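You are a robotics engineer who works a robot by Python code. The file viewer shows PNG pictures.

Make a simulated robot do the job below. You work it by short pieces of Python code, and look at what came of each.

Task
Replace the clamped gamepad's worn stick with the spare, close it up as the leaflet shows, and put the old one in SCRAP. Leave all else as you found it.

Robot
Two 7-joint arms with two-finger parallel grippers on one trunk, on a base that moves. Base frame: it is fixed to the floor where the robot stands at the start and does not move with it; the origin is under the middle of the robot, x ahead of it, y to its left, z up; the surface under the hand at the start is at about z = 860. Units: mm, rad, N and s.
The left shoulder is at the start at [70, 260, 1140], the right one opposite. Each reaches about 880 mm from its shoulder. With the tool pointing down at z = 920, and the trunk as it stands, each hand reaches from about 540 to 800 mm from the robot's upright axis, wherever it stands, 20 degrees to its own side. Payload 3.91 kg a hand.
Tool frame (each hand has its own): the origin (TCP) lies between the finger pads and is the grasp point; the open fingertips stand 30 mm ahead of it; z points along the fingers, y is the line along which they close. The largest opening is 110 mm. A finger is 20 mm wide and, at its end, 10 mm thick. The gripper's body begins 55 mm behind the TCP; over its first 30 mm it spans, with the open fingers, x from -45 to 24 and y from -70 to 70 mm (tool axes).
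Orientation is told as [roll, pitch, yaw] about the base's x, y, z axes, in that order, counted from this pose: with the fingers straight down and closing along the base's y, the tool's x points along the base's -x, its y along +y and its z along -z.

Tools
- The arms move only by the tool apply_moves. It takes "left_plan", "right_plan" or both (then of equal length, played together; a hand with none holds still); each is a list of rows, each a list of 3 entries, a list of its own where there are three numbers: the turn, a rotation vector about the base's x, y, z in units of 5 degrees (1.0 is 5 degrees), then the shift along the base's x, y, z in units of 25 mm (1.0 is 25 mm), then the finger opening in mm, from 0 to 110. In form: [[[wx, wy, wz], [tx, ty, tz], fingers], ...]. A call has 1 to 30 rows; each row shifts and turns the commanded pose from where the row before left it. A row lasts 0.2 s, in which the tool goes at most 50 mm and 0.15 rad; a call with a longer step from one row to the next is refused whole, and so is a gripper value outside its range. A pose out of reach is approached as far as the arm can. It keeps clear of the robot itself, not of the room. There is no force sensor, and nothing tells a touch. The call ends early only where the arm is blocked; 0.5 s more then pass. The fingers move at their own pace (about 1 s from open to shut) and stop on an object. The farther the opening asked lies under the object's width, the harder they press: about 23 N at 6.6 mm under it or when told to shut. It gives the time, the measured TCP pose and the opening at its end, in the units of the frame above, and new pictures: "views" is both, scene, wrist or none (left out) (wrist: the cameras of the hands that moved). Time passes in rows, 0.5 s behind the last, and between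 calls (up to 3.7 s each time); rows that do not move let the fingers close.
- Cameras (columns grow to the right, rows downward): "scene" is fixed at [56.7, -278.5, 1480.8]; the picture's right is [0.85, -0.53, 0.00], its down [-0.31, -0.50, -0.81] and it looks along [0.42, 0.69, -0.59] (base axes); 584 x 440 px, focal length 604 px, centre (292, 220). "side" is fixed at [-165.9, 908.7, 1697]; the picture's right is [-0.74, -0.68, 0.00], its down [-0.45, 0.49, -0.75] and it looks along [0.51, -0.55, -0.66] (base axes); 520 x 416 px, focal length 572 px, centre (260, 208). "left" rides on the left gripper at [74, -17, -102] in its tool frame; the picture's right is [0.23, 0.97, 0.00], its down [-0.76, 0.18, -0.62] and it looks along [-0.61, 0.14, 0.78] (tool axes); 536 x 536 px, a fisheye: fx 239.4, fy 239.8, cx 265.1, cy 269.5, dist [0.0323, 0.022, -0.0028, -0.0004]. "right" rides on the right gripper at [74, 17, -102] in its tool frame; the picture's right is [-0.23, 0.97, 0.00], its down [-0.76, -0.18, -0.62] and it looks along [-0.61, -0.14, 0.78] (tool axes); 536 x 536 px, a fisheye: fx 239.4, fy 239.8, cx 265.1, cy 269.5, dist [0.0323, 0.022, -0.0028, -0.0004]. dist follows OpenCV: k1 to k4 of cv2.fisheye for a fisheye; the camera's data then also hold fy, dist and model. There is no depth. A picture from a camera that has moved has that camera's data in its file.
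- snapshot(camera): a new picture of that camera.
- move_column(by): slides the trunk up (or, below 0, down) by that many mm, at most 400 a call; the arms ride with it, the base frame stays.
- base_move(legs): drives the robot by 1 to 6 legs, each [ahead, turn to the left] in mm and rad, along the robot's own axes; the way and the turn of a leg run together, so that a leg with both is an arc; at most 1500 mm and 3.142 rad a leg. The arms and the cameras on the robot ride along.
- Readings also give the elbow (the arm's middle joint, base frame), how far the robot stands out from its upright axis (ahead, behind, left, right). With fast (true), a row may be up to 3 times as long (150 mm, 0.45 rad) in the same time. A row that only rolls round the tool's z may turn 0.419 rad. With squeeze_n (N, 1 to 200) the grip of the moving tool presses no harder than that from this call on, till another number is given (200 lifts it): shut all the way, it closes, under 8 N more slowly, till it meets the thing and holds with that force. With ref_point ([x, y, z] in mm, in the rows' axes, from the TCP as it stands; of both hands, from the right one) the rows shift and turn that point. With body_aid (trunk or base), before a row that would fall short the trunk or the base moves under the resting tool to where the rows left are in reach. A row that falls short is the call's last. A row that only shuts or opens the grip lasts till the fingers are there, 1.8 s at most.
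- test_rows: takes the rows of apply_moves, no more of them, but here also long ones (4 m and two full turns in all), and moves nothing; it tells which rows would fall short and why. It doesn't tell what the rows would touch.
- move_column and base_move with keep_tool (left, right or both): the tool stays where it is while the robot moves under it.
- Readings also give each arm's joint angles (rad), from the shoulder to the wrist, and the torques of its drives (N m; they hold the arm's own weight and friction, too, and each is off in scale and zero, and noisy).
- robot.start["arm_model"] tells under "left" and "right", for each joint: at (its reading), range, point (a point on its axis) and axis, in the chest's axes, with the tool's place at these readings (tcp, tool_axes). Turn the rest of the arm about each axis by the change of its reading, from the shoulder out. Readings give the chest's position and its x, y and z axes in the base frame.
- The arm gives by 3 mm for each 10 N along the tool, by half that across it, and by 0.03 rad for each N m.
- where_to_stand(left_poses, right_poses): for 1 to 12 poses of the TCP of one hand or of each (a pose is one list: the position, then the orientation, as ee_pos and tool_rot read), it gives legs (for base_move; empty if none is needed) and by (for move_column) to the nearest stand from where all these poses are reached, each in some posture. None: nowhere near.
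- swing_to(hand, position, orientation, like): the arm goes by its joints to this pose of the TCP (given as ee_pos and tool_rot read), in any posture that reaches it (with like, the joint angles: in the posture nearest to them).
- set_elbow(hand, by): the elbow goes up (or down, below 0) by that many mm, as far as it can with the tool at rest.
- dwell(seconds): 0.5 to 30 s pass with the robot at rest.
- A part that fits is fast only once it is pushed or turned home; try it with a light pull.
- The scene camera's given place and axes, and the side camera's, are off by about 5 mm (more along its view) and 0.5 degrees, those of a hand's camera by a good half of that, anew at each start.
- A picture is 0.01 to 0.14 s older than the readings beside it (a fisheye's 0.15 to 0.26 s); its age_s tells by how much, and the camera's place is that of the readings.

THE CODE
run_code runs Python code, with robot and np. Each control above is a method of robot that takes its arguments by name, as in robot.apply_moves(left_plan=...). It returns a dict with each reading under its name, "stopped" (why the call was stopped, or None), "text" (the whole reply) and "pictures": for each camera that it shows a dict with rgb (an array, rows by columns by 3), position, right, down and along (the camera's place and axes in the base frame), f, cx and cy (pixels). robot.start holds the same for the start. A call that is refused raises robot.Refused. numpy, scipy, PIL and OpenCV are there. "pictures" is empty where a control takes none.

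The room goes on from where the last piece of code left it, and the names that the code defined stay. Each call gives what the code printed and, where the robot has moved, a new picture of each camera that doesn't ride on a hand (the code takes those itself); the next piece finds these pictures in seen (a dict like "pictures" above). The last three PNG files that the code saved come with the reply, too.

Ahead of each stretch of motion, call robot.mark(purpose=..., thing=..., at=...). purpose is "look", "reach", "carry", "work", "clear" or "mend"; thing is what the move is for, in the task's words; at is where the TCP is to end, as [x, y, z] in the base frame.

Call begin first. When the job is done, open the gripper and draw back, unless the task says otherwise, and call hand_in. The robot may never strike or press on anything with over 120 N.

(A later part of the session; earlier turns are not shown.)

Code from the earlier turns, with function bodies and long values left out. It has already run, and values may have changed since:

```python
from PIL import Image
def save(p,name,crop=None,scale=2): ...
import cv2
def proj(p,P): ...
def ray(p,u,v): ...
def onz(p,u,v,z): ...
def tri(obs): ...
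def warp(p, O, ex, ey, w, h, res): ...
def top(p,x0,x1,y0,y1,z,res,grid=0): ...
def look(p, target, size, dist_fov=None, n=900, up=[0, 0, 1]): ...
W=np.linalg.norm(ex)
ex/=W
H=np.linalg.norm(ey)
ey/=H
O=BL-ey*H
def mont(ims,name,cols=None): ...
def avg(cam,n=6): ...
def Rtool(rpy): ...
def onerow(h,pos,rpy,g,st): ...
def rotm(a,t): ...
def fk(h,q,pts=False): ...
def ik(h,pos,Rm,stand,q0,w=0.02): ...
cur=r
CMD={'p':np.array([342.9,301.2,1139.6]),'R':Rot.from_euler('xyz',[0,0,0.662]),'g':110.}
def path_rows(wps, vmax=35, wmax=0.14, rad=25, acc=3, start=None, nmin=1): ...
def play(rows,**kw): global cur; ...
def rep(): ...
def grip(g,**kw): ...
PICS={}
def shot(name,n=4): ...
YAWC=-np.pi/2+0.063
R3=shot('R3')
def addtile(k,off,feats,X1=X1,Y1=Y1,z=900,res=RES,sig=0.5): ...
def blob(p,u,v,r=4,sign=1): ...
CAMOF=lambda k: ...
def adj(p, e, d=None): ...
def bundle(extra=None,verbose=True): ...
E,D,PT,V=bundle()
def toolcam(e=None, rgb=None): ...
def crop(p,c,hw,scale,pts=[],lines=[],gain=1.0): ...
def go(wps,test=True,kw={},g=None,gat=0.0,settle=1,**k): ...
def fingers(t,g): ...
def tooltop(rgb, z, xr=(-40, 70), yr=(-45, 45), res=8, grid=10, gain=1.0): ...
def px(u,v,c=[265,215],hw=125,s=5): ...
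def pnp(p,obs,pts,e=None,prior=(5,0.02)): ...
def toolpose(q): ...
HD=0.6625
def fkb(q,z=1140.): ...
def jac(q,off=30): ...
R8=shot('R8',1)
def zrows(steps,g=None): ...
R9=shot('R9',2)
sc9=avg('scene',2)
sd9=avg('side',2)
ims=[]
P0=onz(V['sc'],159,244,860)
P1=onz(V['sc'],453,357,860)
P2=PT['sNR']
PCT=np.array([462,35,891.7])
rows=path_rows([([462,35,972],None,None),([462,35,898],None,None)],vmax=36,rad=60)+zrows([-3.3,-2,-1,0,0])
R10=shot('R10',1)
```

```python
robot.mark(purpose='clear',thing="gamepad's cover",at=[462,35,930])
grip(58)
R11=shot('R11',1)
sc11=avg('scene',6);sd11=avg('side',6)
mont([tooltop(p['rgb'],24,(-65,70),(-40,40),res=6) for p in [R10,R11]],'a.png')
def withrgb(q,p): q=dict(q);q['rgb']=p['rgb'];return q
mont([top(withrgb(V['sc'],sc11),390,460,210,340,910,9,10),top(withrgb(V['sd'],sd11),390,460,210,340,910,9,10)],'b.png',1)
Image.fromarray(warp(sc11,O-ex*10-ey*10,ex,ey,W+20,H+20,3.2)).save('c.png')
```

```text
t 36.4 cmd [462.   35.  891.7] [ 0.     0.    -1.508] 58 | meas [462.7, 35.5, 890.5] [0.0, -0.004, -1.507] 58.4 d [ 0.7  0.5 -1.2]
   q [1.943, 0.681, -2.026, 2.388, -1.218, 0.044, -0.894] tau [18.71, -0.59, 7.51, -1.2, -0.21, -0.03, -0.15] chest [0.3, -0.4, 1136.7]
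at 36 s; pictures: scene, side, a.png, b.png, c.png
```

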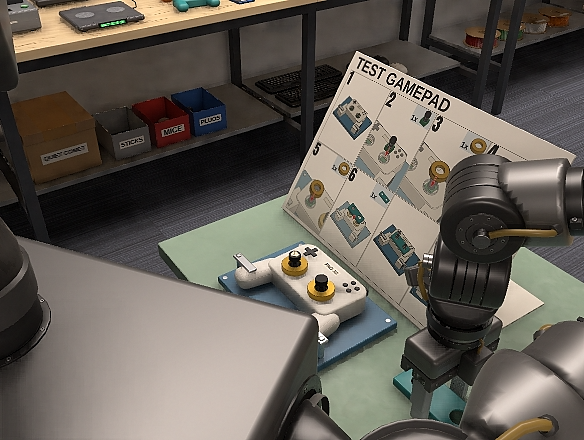

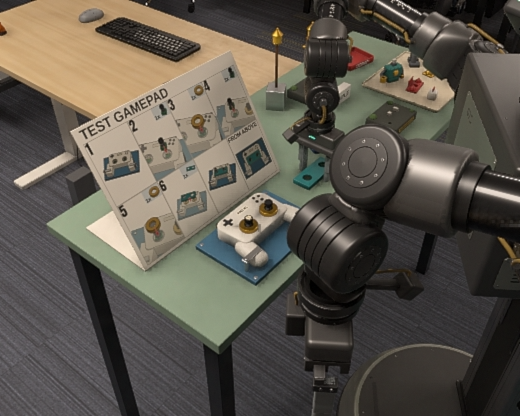

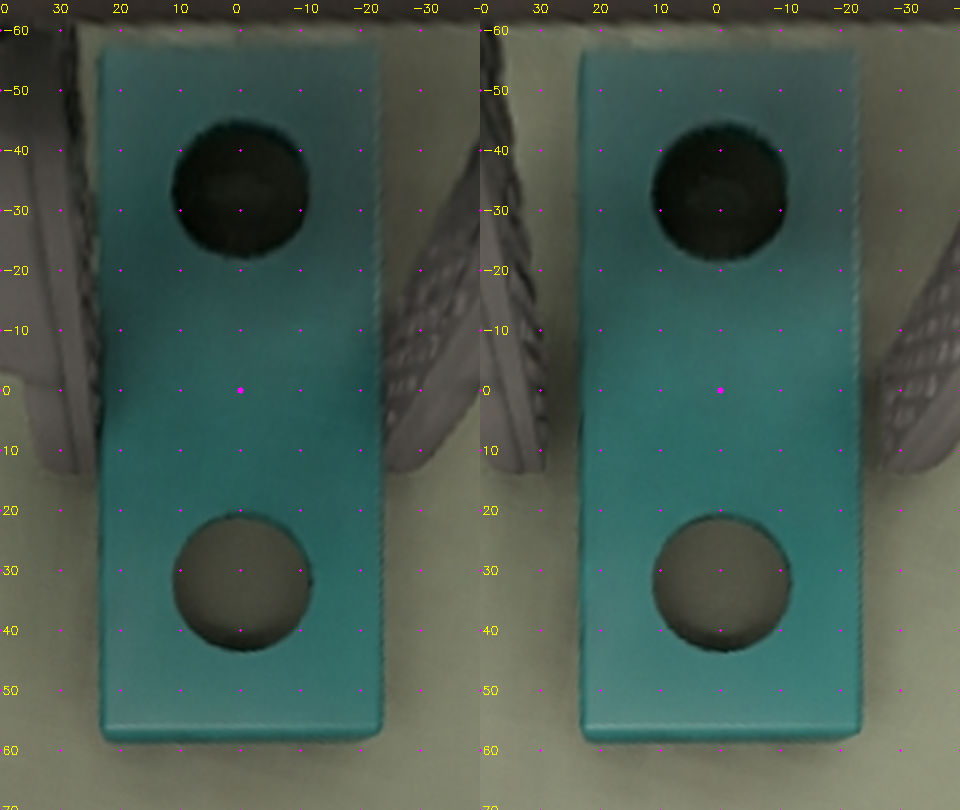

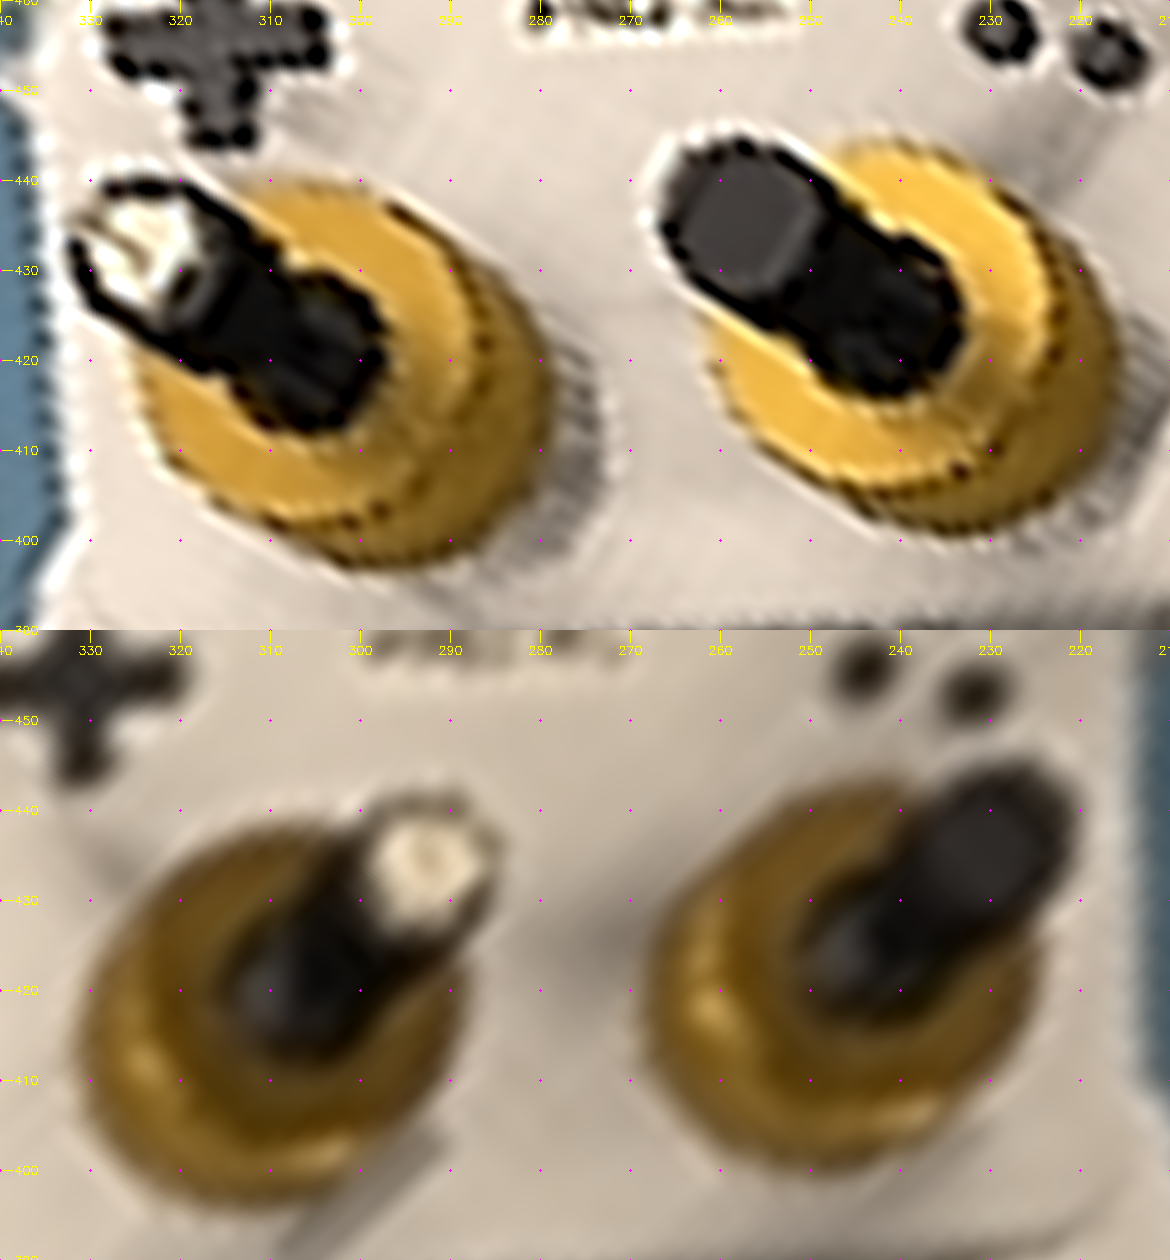

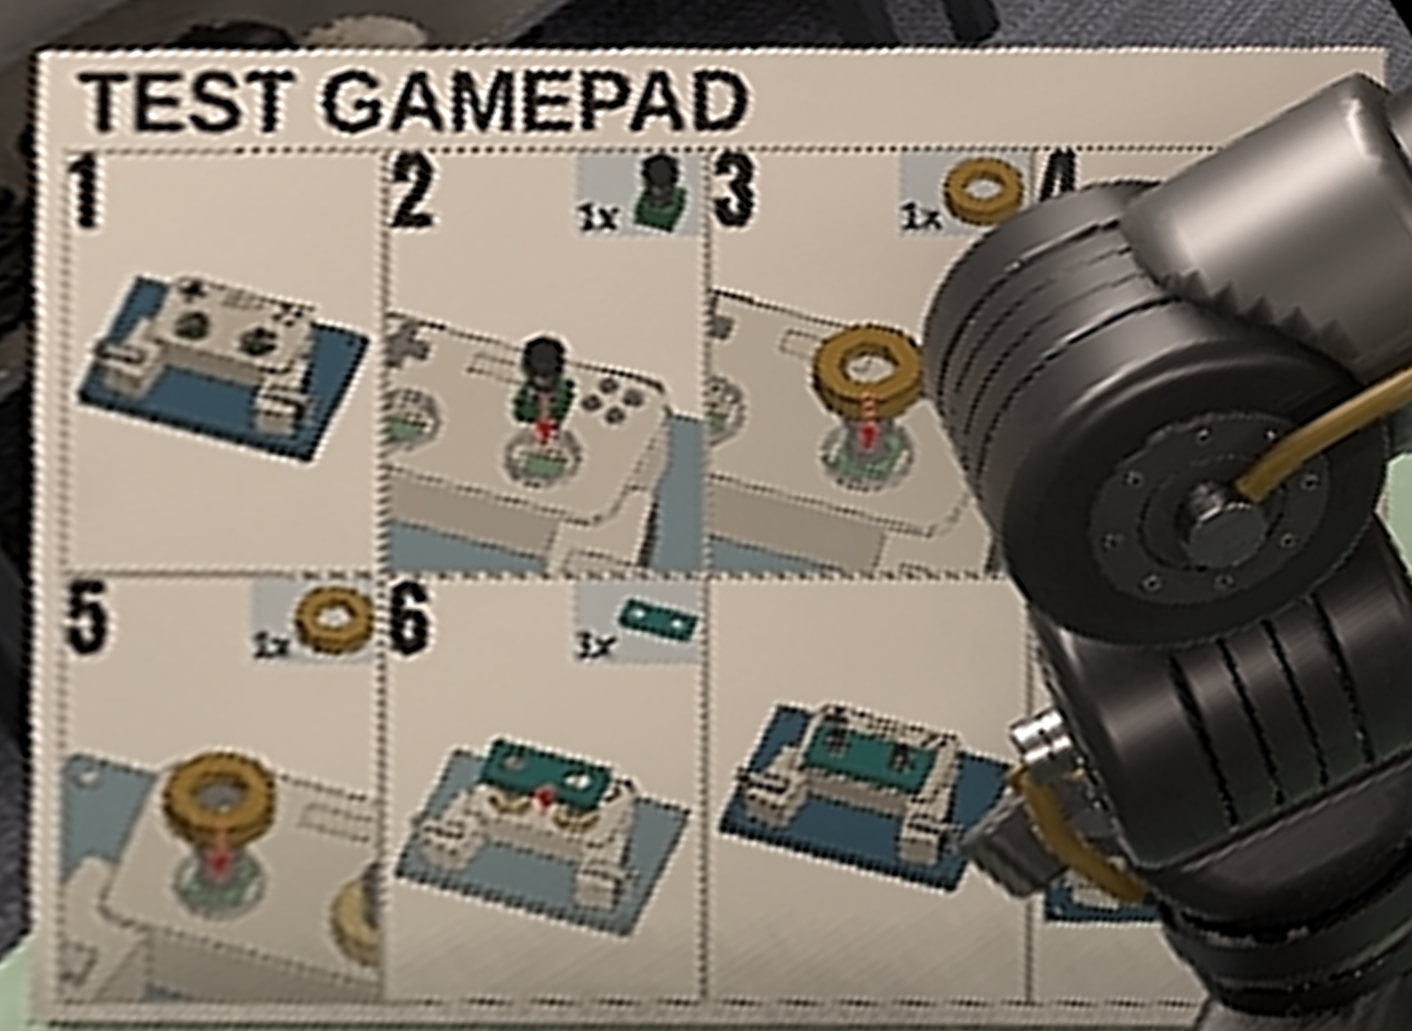

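```python
PR=np.array([420.7,305.9,935.5])
robot.mark(purpose='reach',thing="ring round the worn stick",at=PR.tolist())
rows=path_rows([([462,35,978],None,None),([420.7,305.9,978],None,None),([420.7,305.9,942],None,None)],vmax=38,rad=[55,22])+zrows([-4,-2.5,0,0])
for i,r_ in enumerate(rows):
    if i>=4: r_[2]=50.
print(len(rows),robot.test_rows(right_plan=rows)['text'])
play(rows)
R12=shot('R12',3)
t=toolcam(E['right'],R12['rgb'])
Image.fromarray(crop(t,[265,215],125,5,lines=fingers(t,cur['right_finger_gap']),gain=1.4)).save('b.png')
Image.fromarray(tooltop(R12['rgb'],25.5,(-40,40),(-40,40),res=12,gain=1.4)).save('a.png')
```

```text
16 every row is in reach
t 39.9 cmd [420.7 305.9 935.5] [ 0.     0.    -1.508] 50.0 | meas [420.7, 305.0, 935.0] [-0.002, -0.002, -1.507] 50.4 d [-0.  -0.9 -0.5]
   q [1.937, 0.003, -1.95, 1.555, -1.199, 0.372, -0.991] tau [22.86, 4.96, 8.43, -3.53, -0.15, -0.05, -0.1] chest [0.4, 0.5, 1139.9]
at 40 s; pictures: scene, side, b.png, a.png
```

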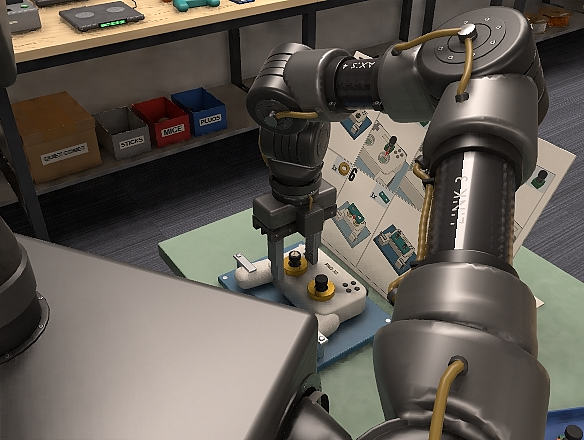

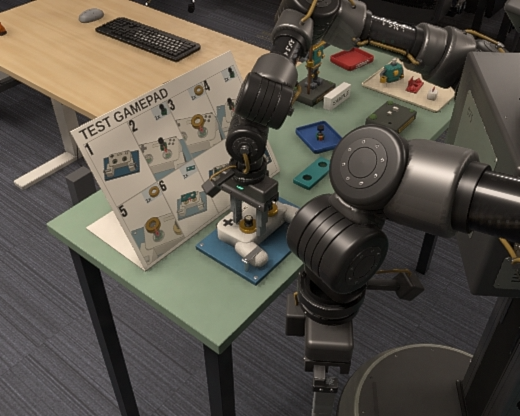

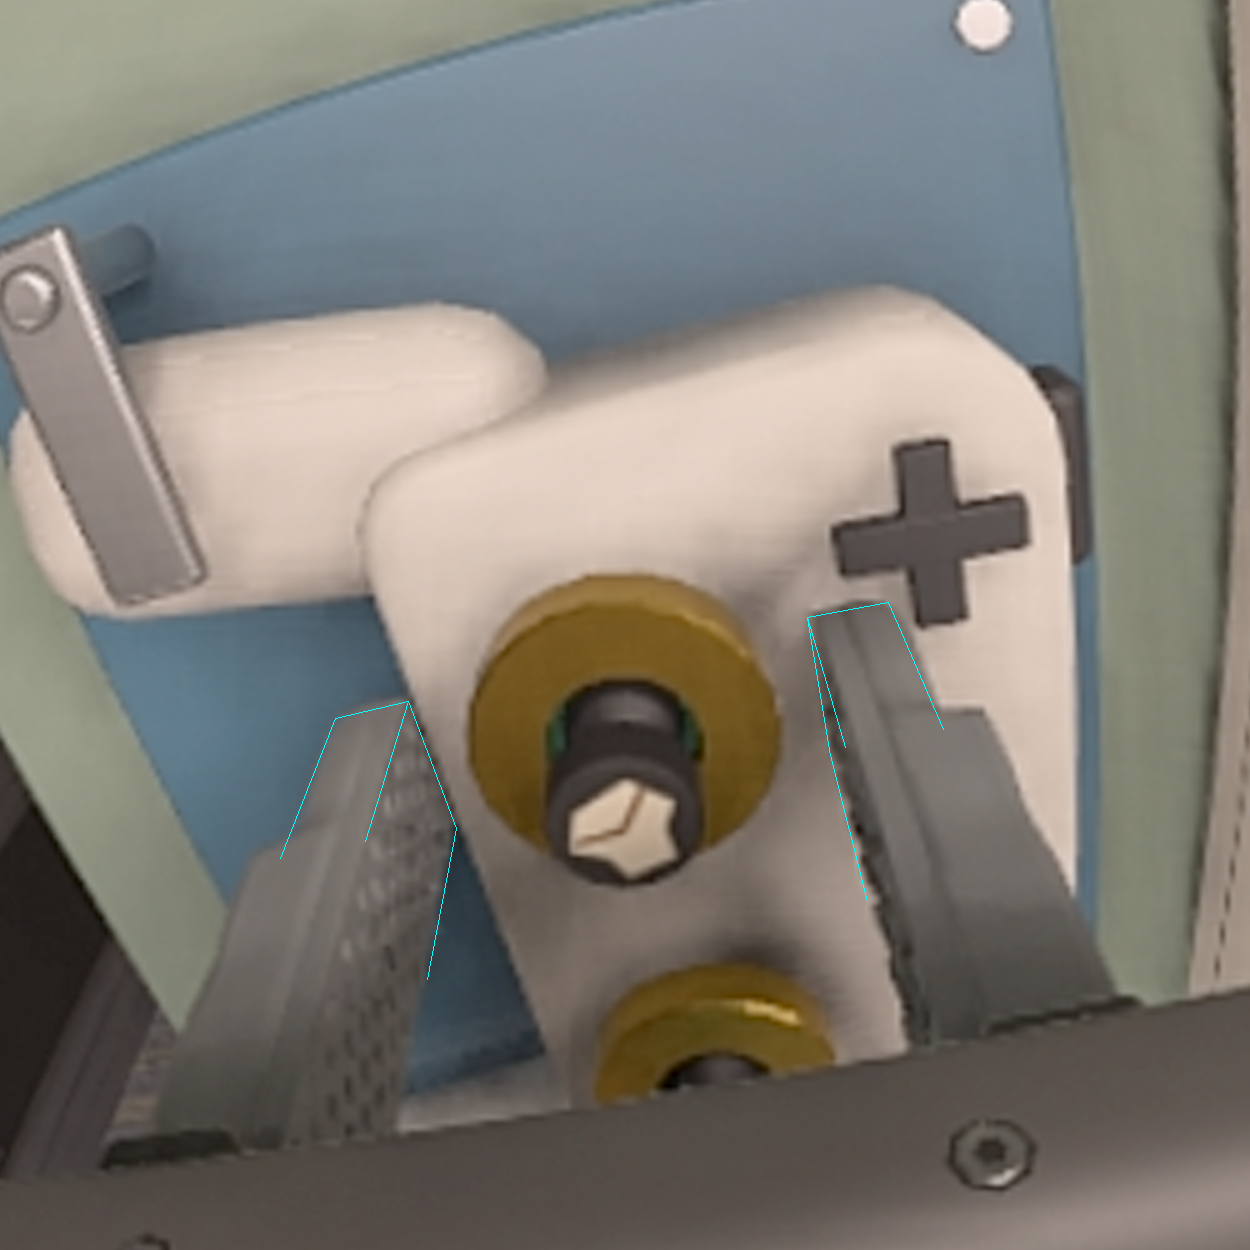

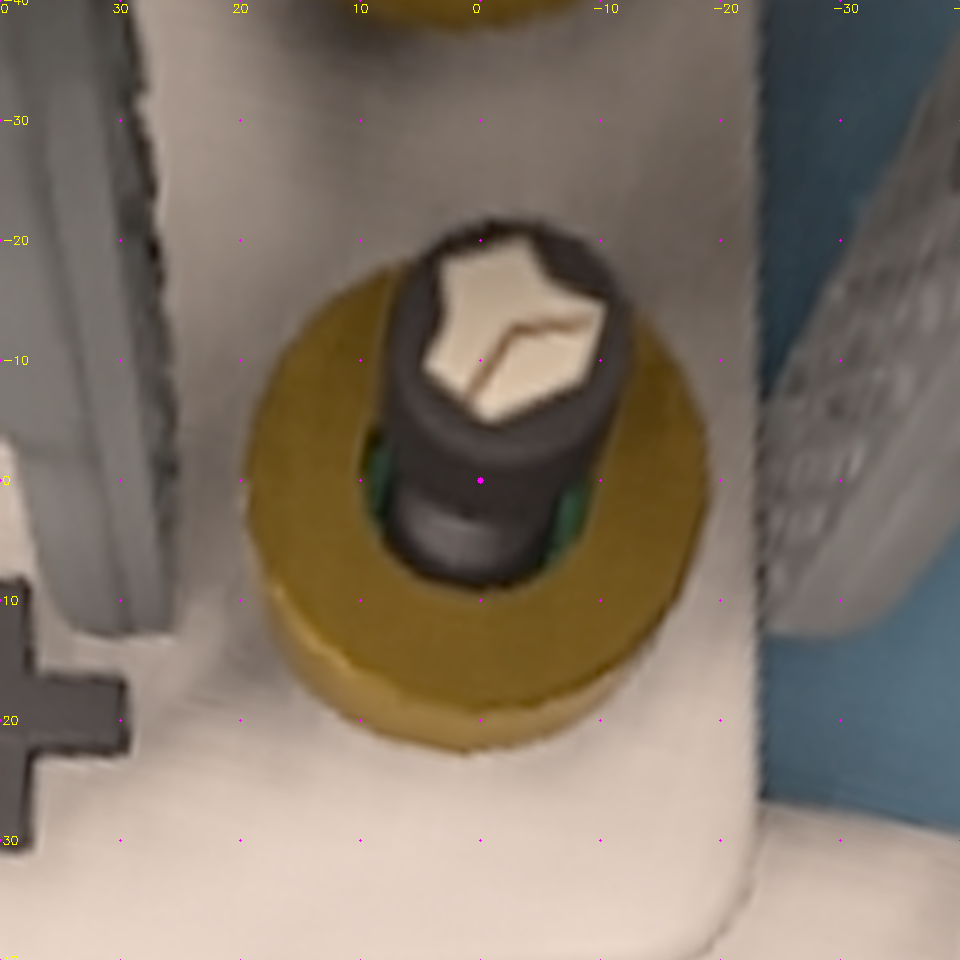

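```python
robot.mark(purpose='work',thing="ring round the worn stick: pull it off",at=[420.7,305.9,975])
grip(0)
R13=shot('R13',1)
play(zrows([1.5,1.5,2,2,0,0]))
R14=shot('R14',1)
ims=[]
for p in [R13,R14]:
    t=toolcam(E['right'],p['rgb']);ims.append(crop(t,[265,230],90,4.2,gain=1.4))
mont(ims,'b.png')
```

```text
t 41.0 cmd [420.7 305.9 935.5] [ 0.     0.    -1.508] 0 | meas [420.1, 305.8, 934.0] [0.002, 0.0, -1.509] 38.5 d [-0.6 -0.1 -1.5]
   q [1.936, 0.002, -1.951, 1.552, -1.201, 0.372, -0.993] tau [24.12, 4.29, 8.13, -3.41, -0.04, -0.16, -0.1] chest [0.5, 0.3, 1139.9]
t 42.3 cmd [420.7 305.9 942.5] [ 0.     0.    -1.508] 0.0 | meas [421.7, 305.6, 937.6] [0.0, -0.002, -1.509] 38.5 d [ 1.  -0.3 -4.9]
   q [1.953, 0.0, -1.969, 1.56, -1.18, 0.386, -0.983] tau [30.08, 5.5, 10.64, -4.79, -0.35, 0.02, -0.09] chest [0.9, 1.6, 1141.9]
at 42 s; pictures: scene, side, b.png
```

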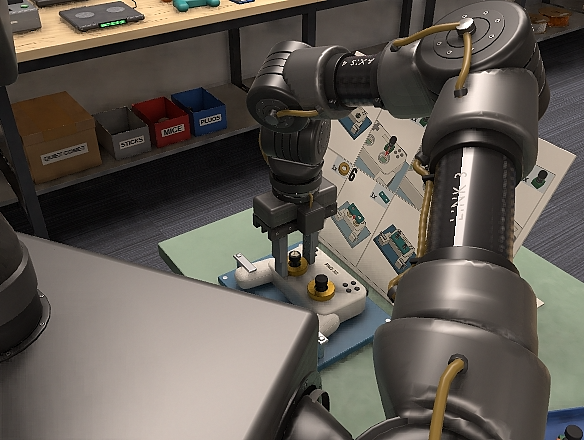

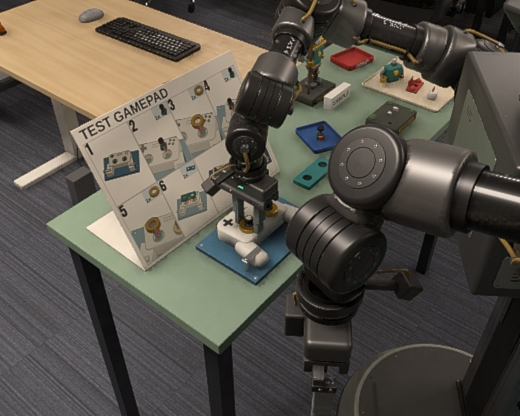

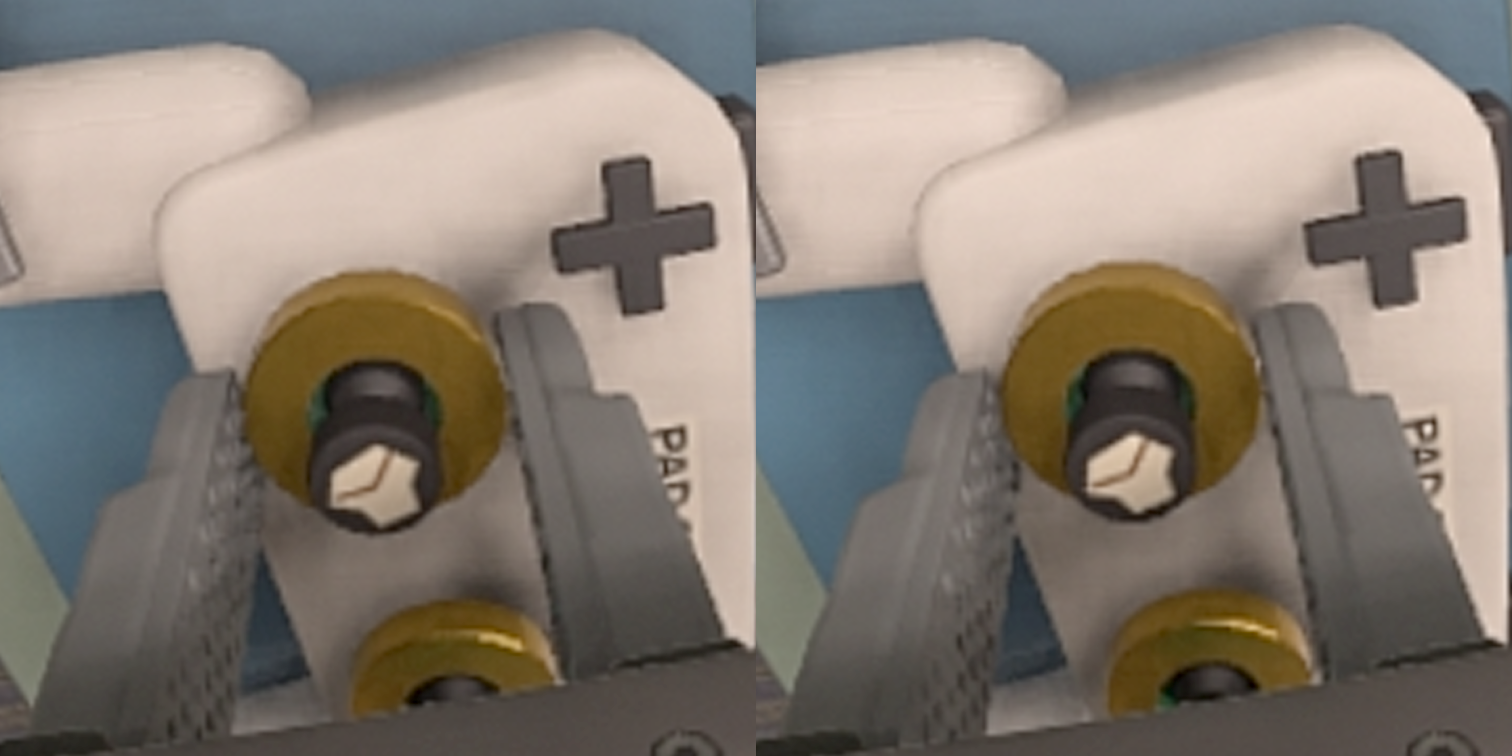

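```python
R15=shot('R15',3)
ims=[]
def leaf(p,x,y,w=110,h=135,res=6): return warp(p,O+ex*x+ey*y,ex,ey,w,h,res)
mont([leaf(adj(R12,E['right']),0,160),leaf(sc11,0,160)],'a.png')
mont([leaf(adj(R3,E['right']),100,30),leaf(adj(R3,E['right']),200,30),leaf(adj(R3,E['right']),305,30),leaf(adj(R9,E['right']),100,160),leaf(adj(R9,E['right']),200,160),leaf(sc11,200,30)],'b.png',3)
save(R15,'r.png')
```

```text
at 42 s; pictures: a.png, b.png, r.png
```

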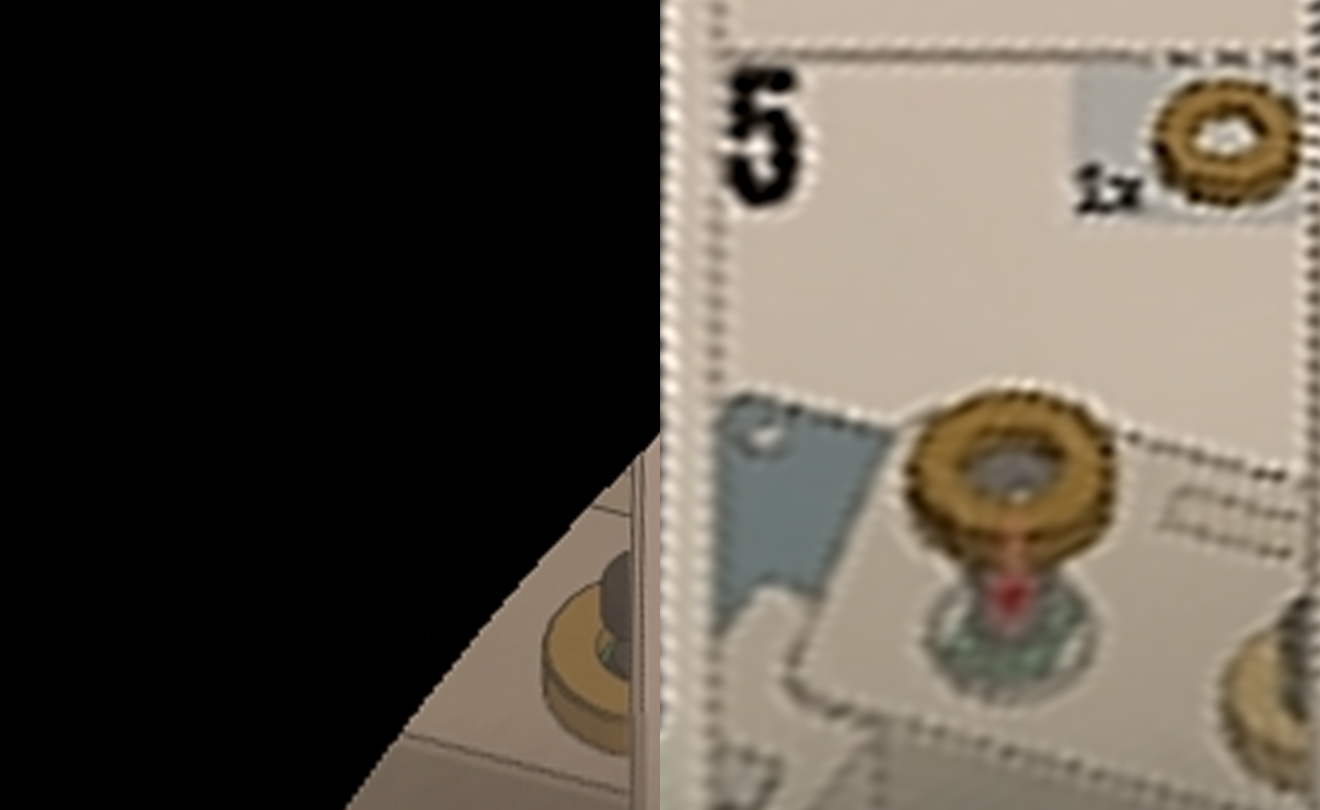

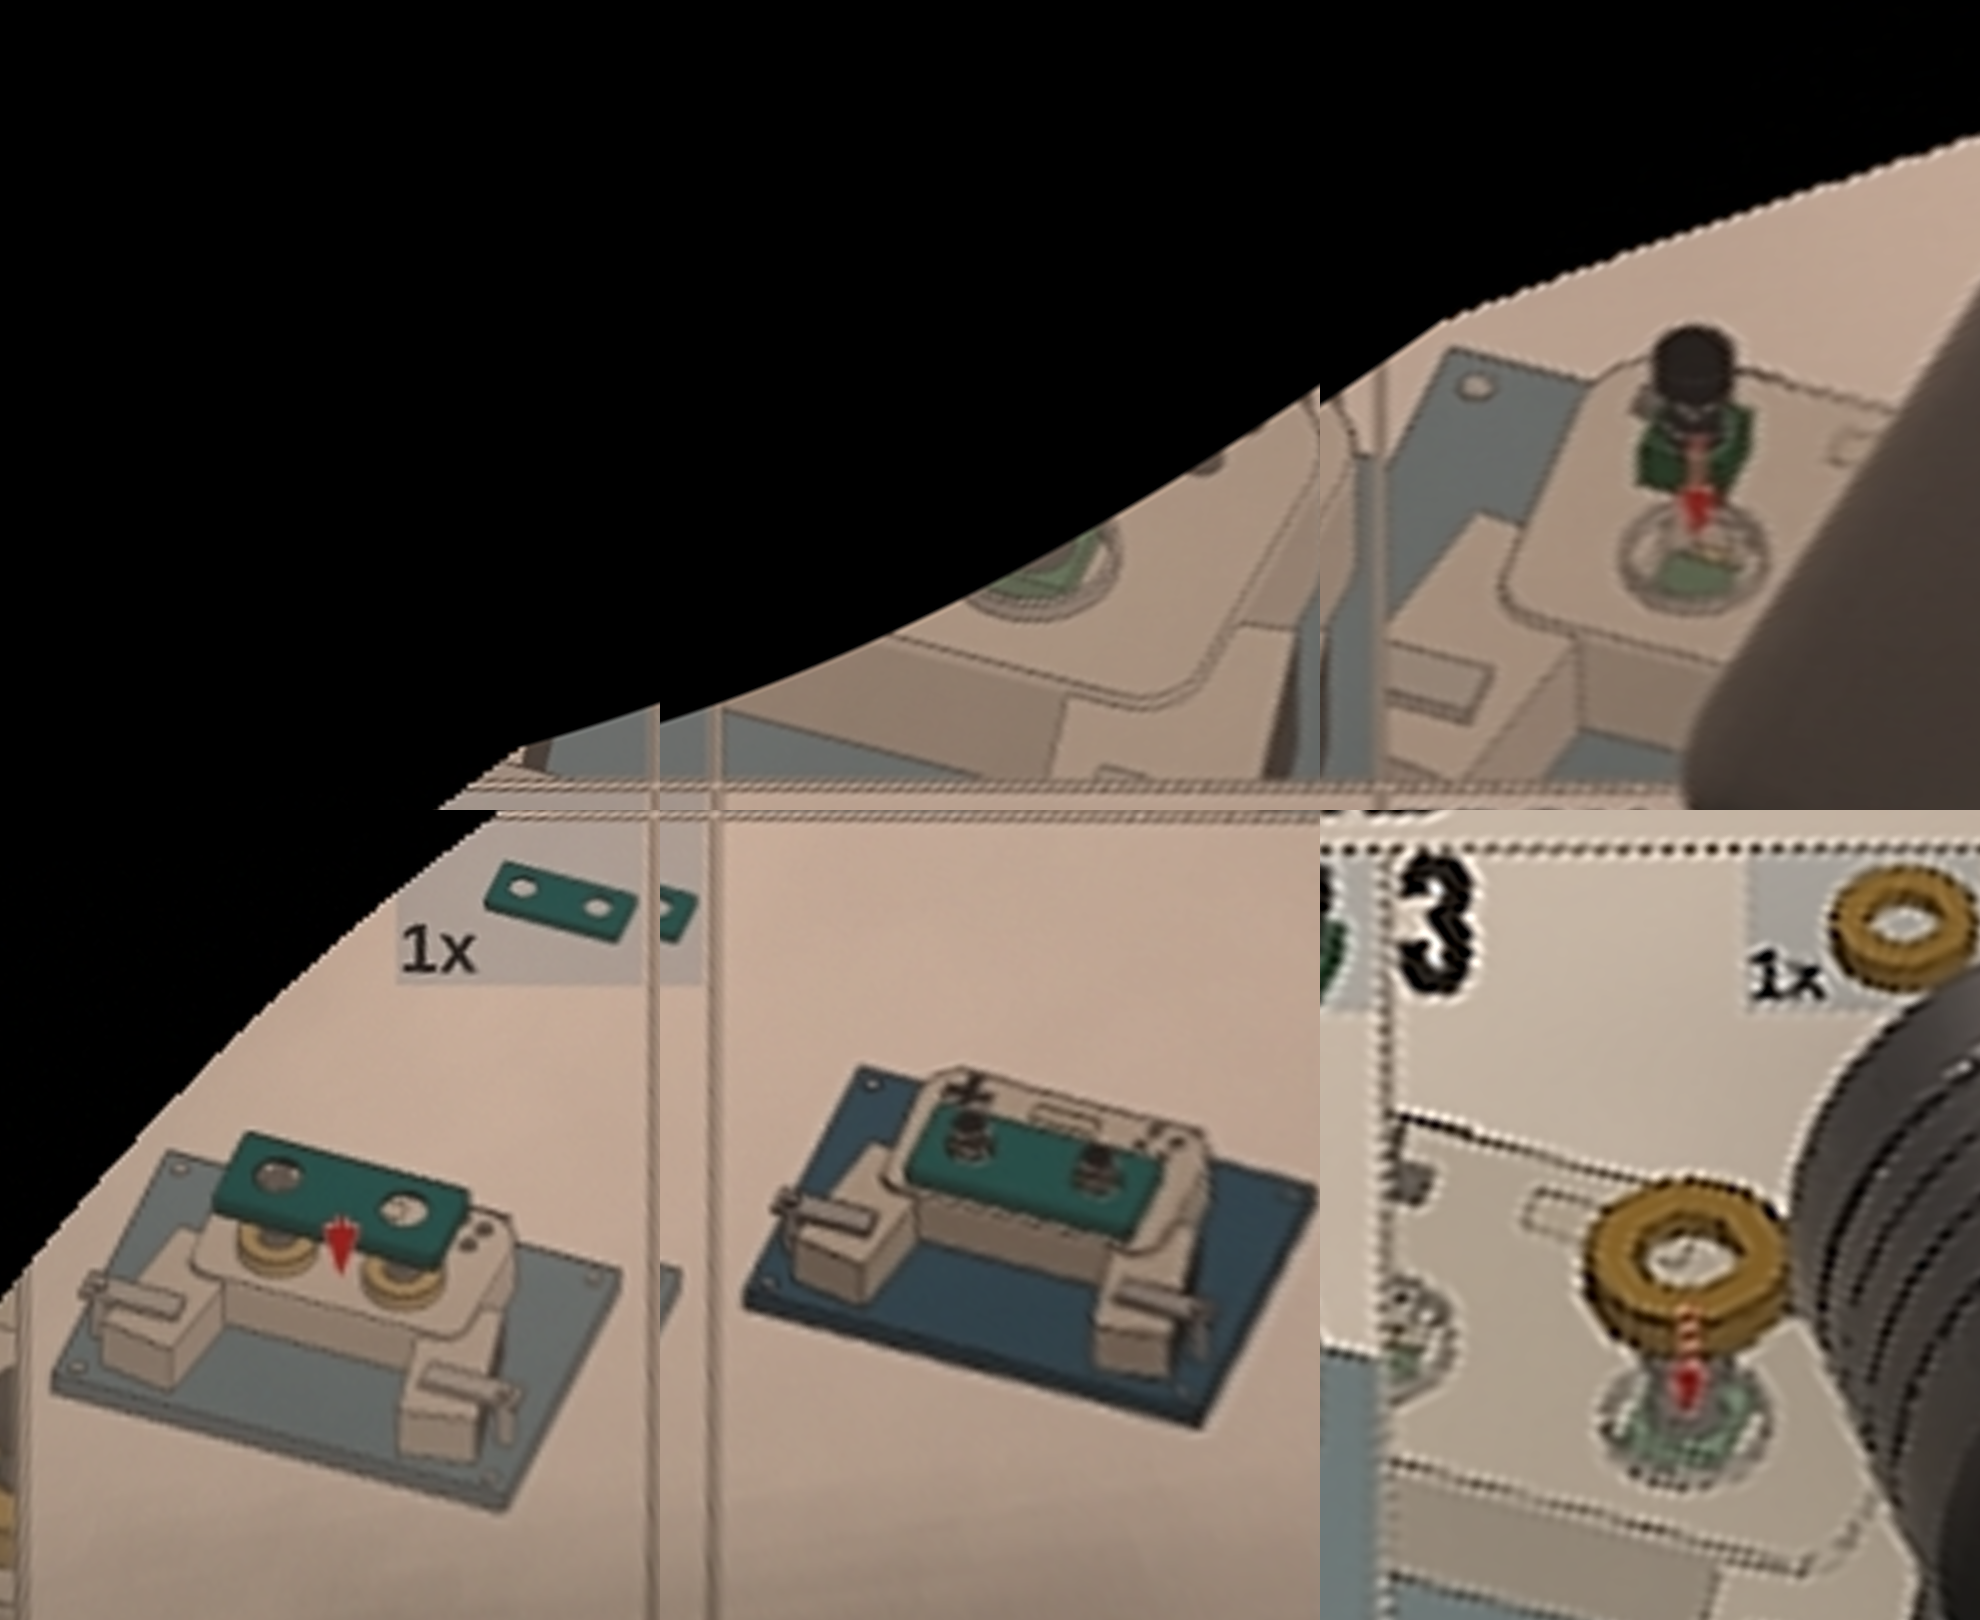

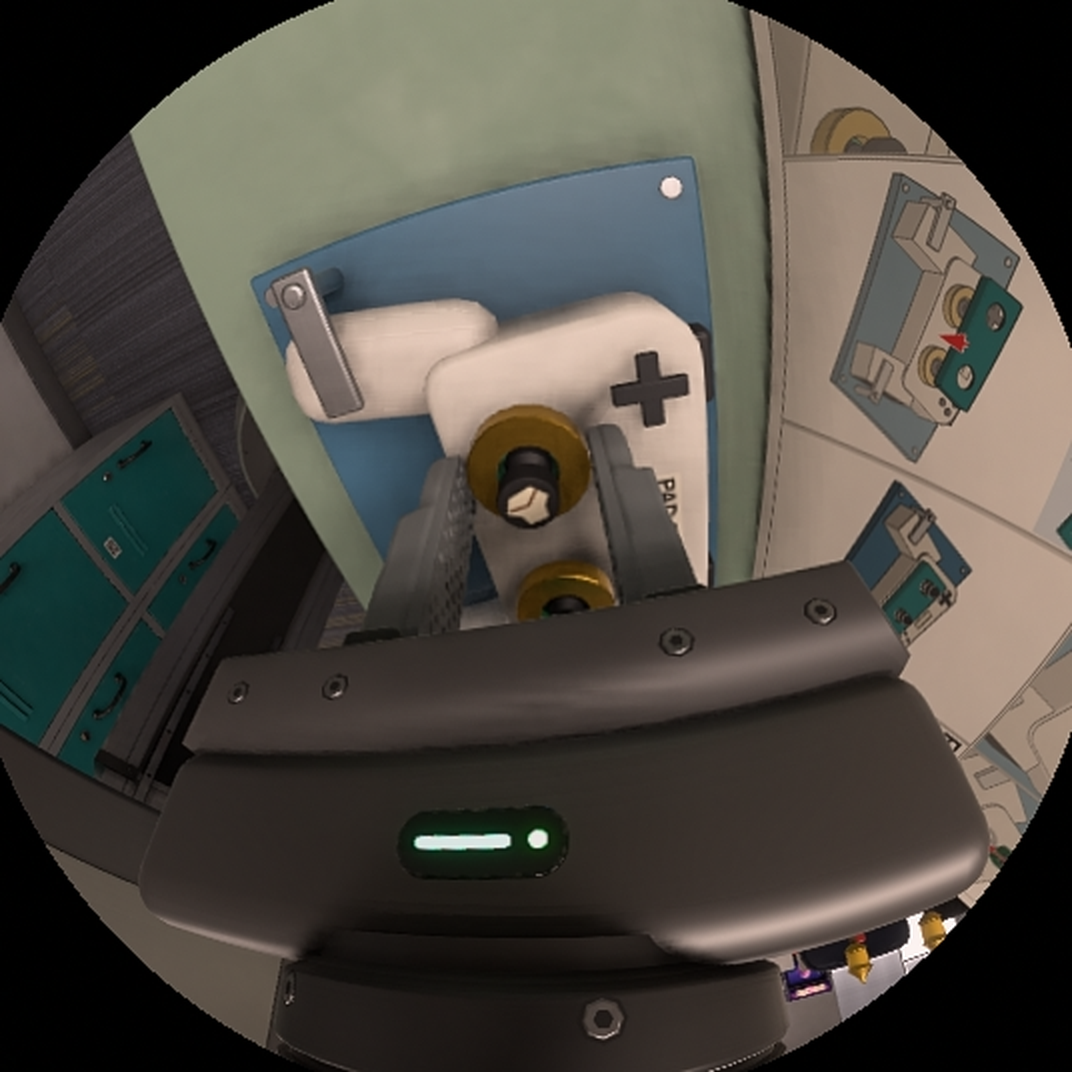

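```python
def tmatch(pa,Pw,pb,z=None,size=14,res=6,search=6,qa=None,qb=None):
    # find in pb the point that lies at Pw in pa, by matching top views
    qa=qa or pa;qb=qb or pb
    A=top(qa,Pw[0]-size,Pw[0]+size,Pw[1]-size,Pw[1]+size,Pw[2],res).astype(np.float32).mean(2)
    s=size+search
    B=top(qb,Pw[0]-s,Pw[0]+s,Pw[1]-s,Pw[1]+s,Pw[2],res).astype(np.float32).mean(2)
    M=cv2.matchTemplate(B,A,cv2.TM_CCOEFF_NORMED);_,mx,_,(j,i)=cv2.minMaxLoc(M)
    if 0<i<M.shape[0]-1 and 0<j<M.shape[1]-1:
        di=0.5*(M[i-1,j]-M[i+1,j])/(M[i-1,j]-2*M[i,j]+M[i+1,j]);dj=0.5*(M[i,j-1]-M[i,j+1])/(M[i,j-1]-2*M[i,j]+M[i,j+1])
    else: di=dj=0
    Q=np.array([Pw[0]-((i+di)/res-search),Pw[1]-((j+dj)/res-search),Pw[2]])
    return proj(qb,Q),mx
ref=V['R3']
lab=onz(ref,*proj(ref,[464.5,285,901]),901);print(lab)
feat={'dp':(PT['dp'],13),'sFL':(PT['sFL'],6),'worn':(PT['worn'],6),'lab':(lab,7)}
cb=tri([(V['R3'],158,97.5),(V['L1'],228,137),(V['R2'],304,193.5),(V['sc'],239.3,256)]);print(cb)
feat['bolt']=(cb[0],6)
for k in ['R4','R5b','R7','R8','R9','R12','R13','R14']:
    p=PICS[k];q=adj(p,E['right']);o={};pts={}
    for f,(P,sz) in feat.items():
        uv,mx=tmatch(ref,P,p,size=sz,qb=q)
        if mx>0.75: o[f]=uv;pts[f]=P
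    print(k,list(o),end='');q=pnp(p,o,pts,prior=(5,0.003));tp=toolpose(q)
    print('    cmd',p['cmd']['p'],'pnp',tp[0].round(1),tp[1],'meas',p['meas'][0],'fk',fkb(p['q'])[0].round(1))
```

```text
[464.514 285.014 901.   ]
(array([363.313, 374.794, 899.624]), [array([ 0.4, -1. ]), array([-0.3,  0.1]), array([-1. ,  0.2]), array([-1.2, -0. ])])
R4 ['dp', 'sFL', 'worn', 'bolt'] d [1.1 1.2 1.9] [-0.3  1.   1.4] res [ 0.2 -0.  -0.1  0.  -0.   0.  -0.  -0. ]
    cmd [422.7 274.2 933.3] pnp [422.9 273.8 935.8] [ 0.001 -0.001 -1.507] meas [422.1 273.8 933.9] fk [423.  272.8 933.5]
R5b ['dp', 'sFL', 'worn', 'lab', 'bolt'] d [-0.3  0.8 -0.5] [-0.8  0.4  2.3] res [ 0.1 -0.  -0.2 -0.1 -0.  -0.1  0.1  0.1  0.   0.1]
    cmd [422.7 274.2 933.3] pnp [420.2 273.3 933.5] [ 0.003  0.001 -1.505] meas [421.7 275.4 933.4] fk [421.2 273.1 933.1]
R7 ['dp', 'sFL', 'worn', 'lab', 'bolt'] d [-0.3  0.5 -1.2] [-0.2  0.2  1.4] res [ 0.  -0.  -0.  -0.1  0.1 -0.1 -0.   0.1 -0.   0.1]
    cmd [422.9 274.2 935.5] pnp [423.  273.2 935.2] [ 0.003  0.001 -1.506] meas [424.3 273.2 935. ] fk [423.1 272.9 934.9]
R8 ['dp', 'sFL', 'worn', 'lab', 'bolt'] d [-0.8  0.9 -1.4] [-0.4  0.3  2. ] res [ 0.1 -0.  -0.1 -0.1  0.  -0.1 -0.   0.2  0.   0.1]
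    cmd [422.9 274.2 935.5] pnp [422.7 273.6 934.8] [ 0.001  0.001 -1.505] meas [424.5 273.3 934.8] fk [423.5 273.3 935. ]
R9 ['dp', 'sFL', 'lab', 'bolt'] d [-0.  -0.7 -0.2] [0.1 0.1 1.3] res [ 0.  -0.  -0.  -0.  -0.  -0.  -0.   0.1]
    cmd [422.9 274.2 982. ] pnp [421.6 274.2 981.7] [ 0.001  0.002 -1.506] meas [422.  273.7 982. ] fk [422.5 274.  982.4]
R12 ['dp', 'sFL', 'worn', 'bolt'] d [0.7 0.8 0. ] [0.2 1.6 2.1] res [ 0.1  0.2 -0.3 -0.1  0.1 -0.1  0.  -0. ]
    cmd [420.7   305.901 935.5  ] pnp [420.4 306.3 935. ] [-0.     0.003 -1.507] meas [420.7 305.  935. ] fk [420.7 304.9 935.3]
R13 ['dp', 'sFL', 'worn', 'bolt'] d [-0.   0.4 -0.3] [0.3 1.5 2.2] res [ 0.1  0.2 -0.2 -0.2  0.1 -0.1  0.  -0. ]
    cmd [420.7   305.901 935.5  ] pnp [420.6 305.9 934.5] [ 0.001  0.003 -1.508] meas [420.1 305.8 934. ] fk [421.4 304.9 934.9]
R14 ['dp', 'sFL', 'worn', 'bolt'] d [ 0.9  0.2 -0.4] [0.2 1.4 1.7] res [ 0.1  0.2 -0.2 -0.1  0.1 -0.1 -0.  -0. ]
    cmd [420.7   305.901 942.5  ] pnp [420.6 305.8 937.3] [-0.001  0.002 -1.506] meas [421.7 305.6 937.6] fk [421.4 304.2 937.4]
at 42 s; pictures: none, as the robot has not moved
```

```python
robot.mark(purpose='mend',thing="ring: grip it again, deeper",at=[420.7,305.9,934.6])
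play(zrows([-3],0)+zrows([0,0,-2.5,-1.7,-0.7,0],45))
grip(0)
R16=shot('R16',2)
robot.mark(purpose='work',thing="ring: turn it loose",at=[420.7,305.9,934.6])
def yawrows(degs,dz=0,g=None):
    return [[[0,0,d/5],[0,0,dz/25 if d else 0],float(CMD['g'] if g is None else g)] for d in degs]
play(yawrows([2,4,5,5,4,0]))
R17=shot('R17',2)
ims=[]
for p in [R16,R17]:
    t=toolcam(E['right'],p['rgb']);ims.append(crop(t,[265,230],55,7,gain=1.4))
mont(ims,'b.png')
```

```text
t 44.0 cmd [420.7 305.9 934.6] [ 0.     0.    -1.508] 45.0 | meas [421.0, 306.3, 934.7] [0.0, -0.002, -1.509] 45.3 d [0.3 0.4 0.1]
   q [1.946, -0.002, -1.97, 1.557, -1.178, 0.38, -0.983] tau [23.67, 4.33, 8.27, -3.76, -0.2, -0.03, -0.16] chest [1.4, 0.6, 1140.9]
t 45.0 cmd [420.7 305.9 934.6] [ 0.     0.    -1.508] 0 | meas [421.2, 304.8, 934.2] [0.002, 0.0, -1.509] 38.1 d [ 0.5 -1.1 -0.4]
   q [1.946, -0.002, -1.97, 1.557, -1.178, 0.379, -0.983] tau [22.44, 4.51, 7.98, -3.04, -0.13, 0.53, -0.29] chest [1.7, 0.7, 1140.9]
t 46.5 cmd [420.7 305.9 934.6] [ 0.     0.    -1.159] 0.0 | meas [421.6, 304.8, 934.2] [0.002, 0.0, -1.16] 38.1 d [ 0.9 -1.1 -0.4]
   q [1.972, -0.009, -2.014, 1.569, -1.126, 0.4, -1.312] tau [24.36, 4.0, 7.61, -2.92, -0.13, 0.39, -0.25] chest [1.9, 0.9, 1140.9]
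at 46 s; pictures: scene, side, b.png
```

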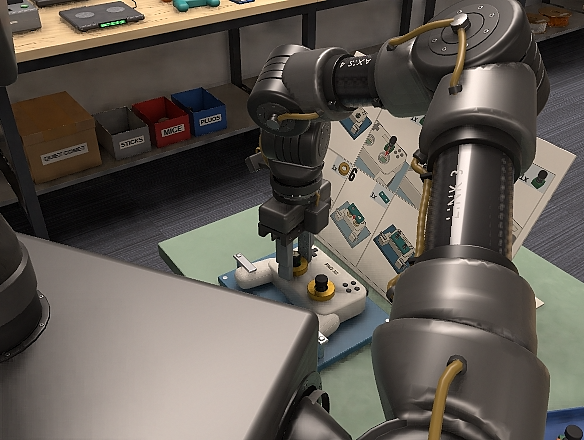

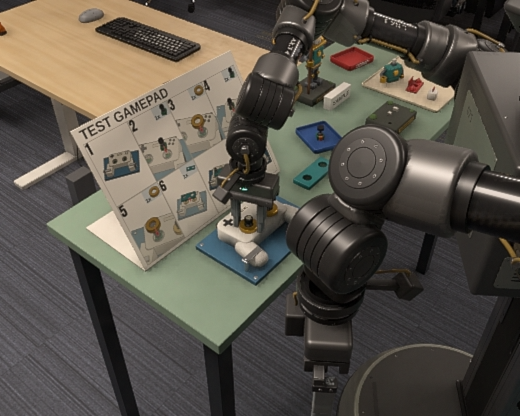

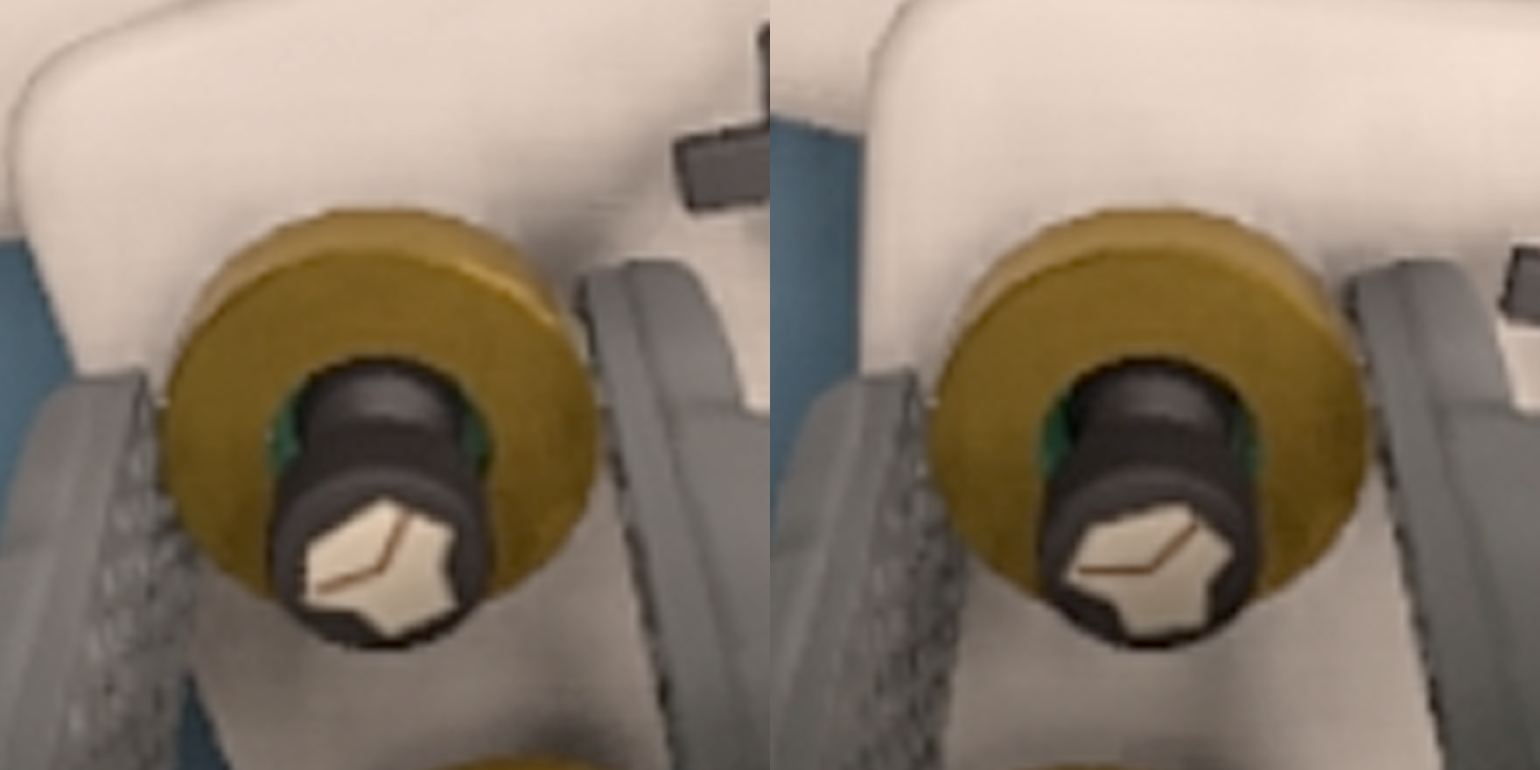

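```python
def hp(p,z=25.3):
    im=tooltop(p['rgb'],z,(-22,22),(-22,22),res=8,grid=0).astype(np.float32)[...,0]
    return im-cv2.GaussianBlur(im,(0,0),10)
A,B=hp(R16),hp(R17);yy,xx=np.mgrid[:352,:352];rr=np.hypot(xx-176,yy-176)/8
m=(rr>11.5)&(rr<17)&(yy>176)
for ang in [-20,-10,0,10,20]:
    Br=cv2.warpAffine(B,cv2.getRotationMatrix2D((176,176),ang,1),(352,352));print(ang,np.corrcoef(A[m],Br[m])[0,1].round(2),end='; ')
print()
play([[[0,0,0],[0,0,1.2/25],0.],[[0,0,0.6],[0,0,1.3/25],0.]]+yawrows([6,7,6,3,0]))
R18=shot('R18',1)
t=toolcam(E['right'],R18['rgb']);Image.fromarray(crop(t,[265,230],55,7,gain=1.4)).save('b.png')
```

```text
-20 0.31; -10 0.31; 0 0.63; 10 0.41; 20 0.32; 
t 48.0 cmd [420.7 305.9 937.1] [ 0.     0.    -0.722] 0.0 | meas [422.6, 307.1, 934.1] [0.0, -0.002, -0.723] 38.1 d [ 1.9  1.2 -3. ]
   q [2.007, -0.026, -2.072, 1.58, -1.058, 0.429, -1.723] tau [26.84, 4.54, 9.52, -4.47, 0.13, 0.5, -0.23] chest [1.4, 1.5, 1140.6]
at 48 s; pictures: scene, side, b.png
```

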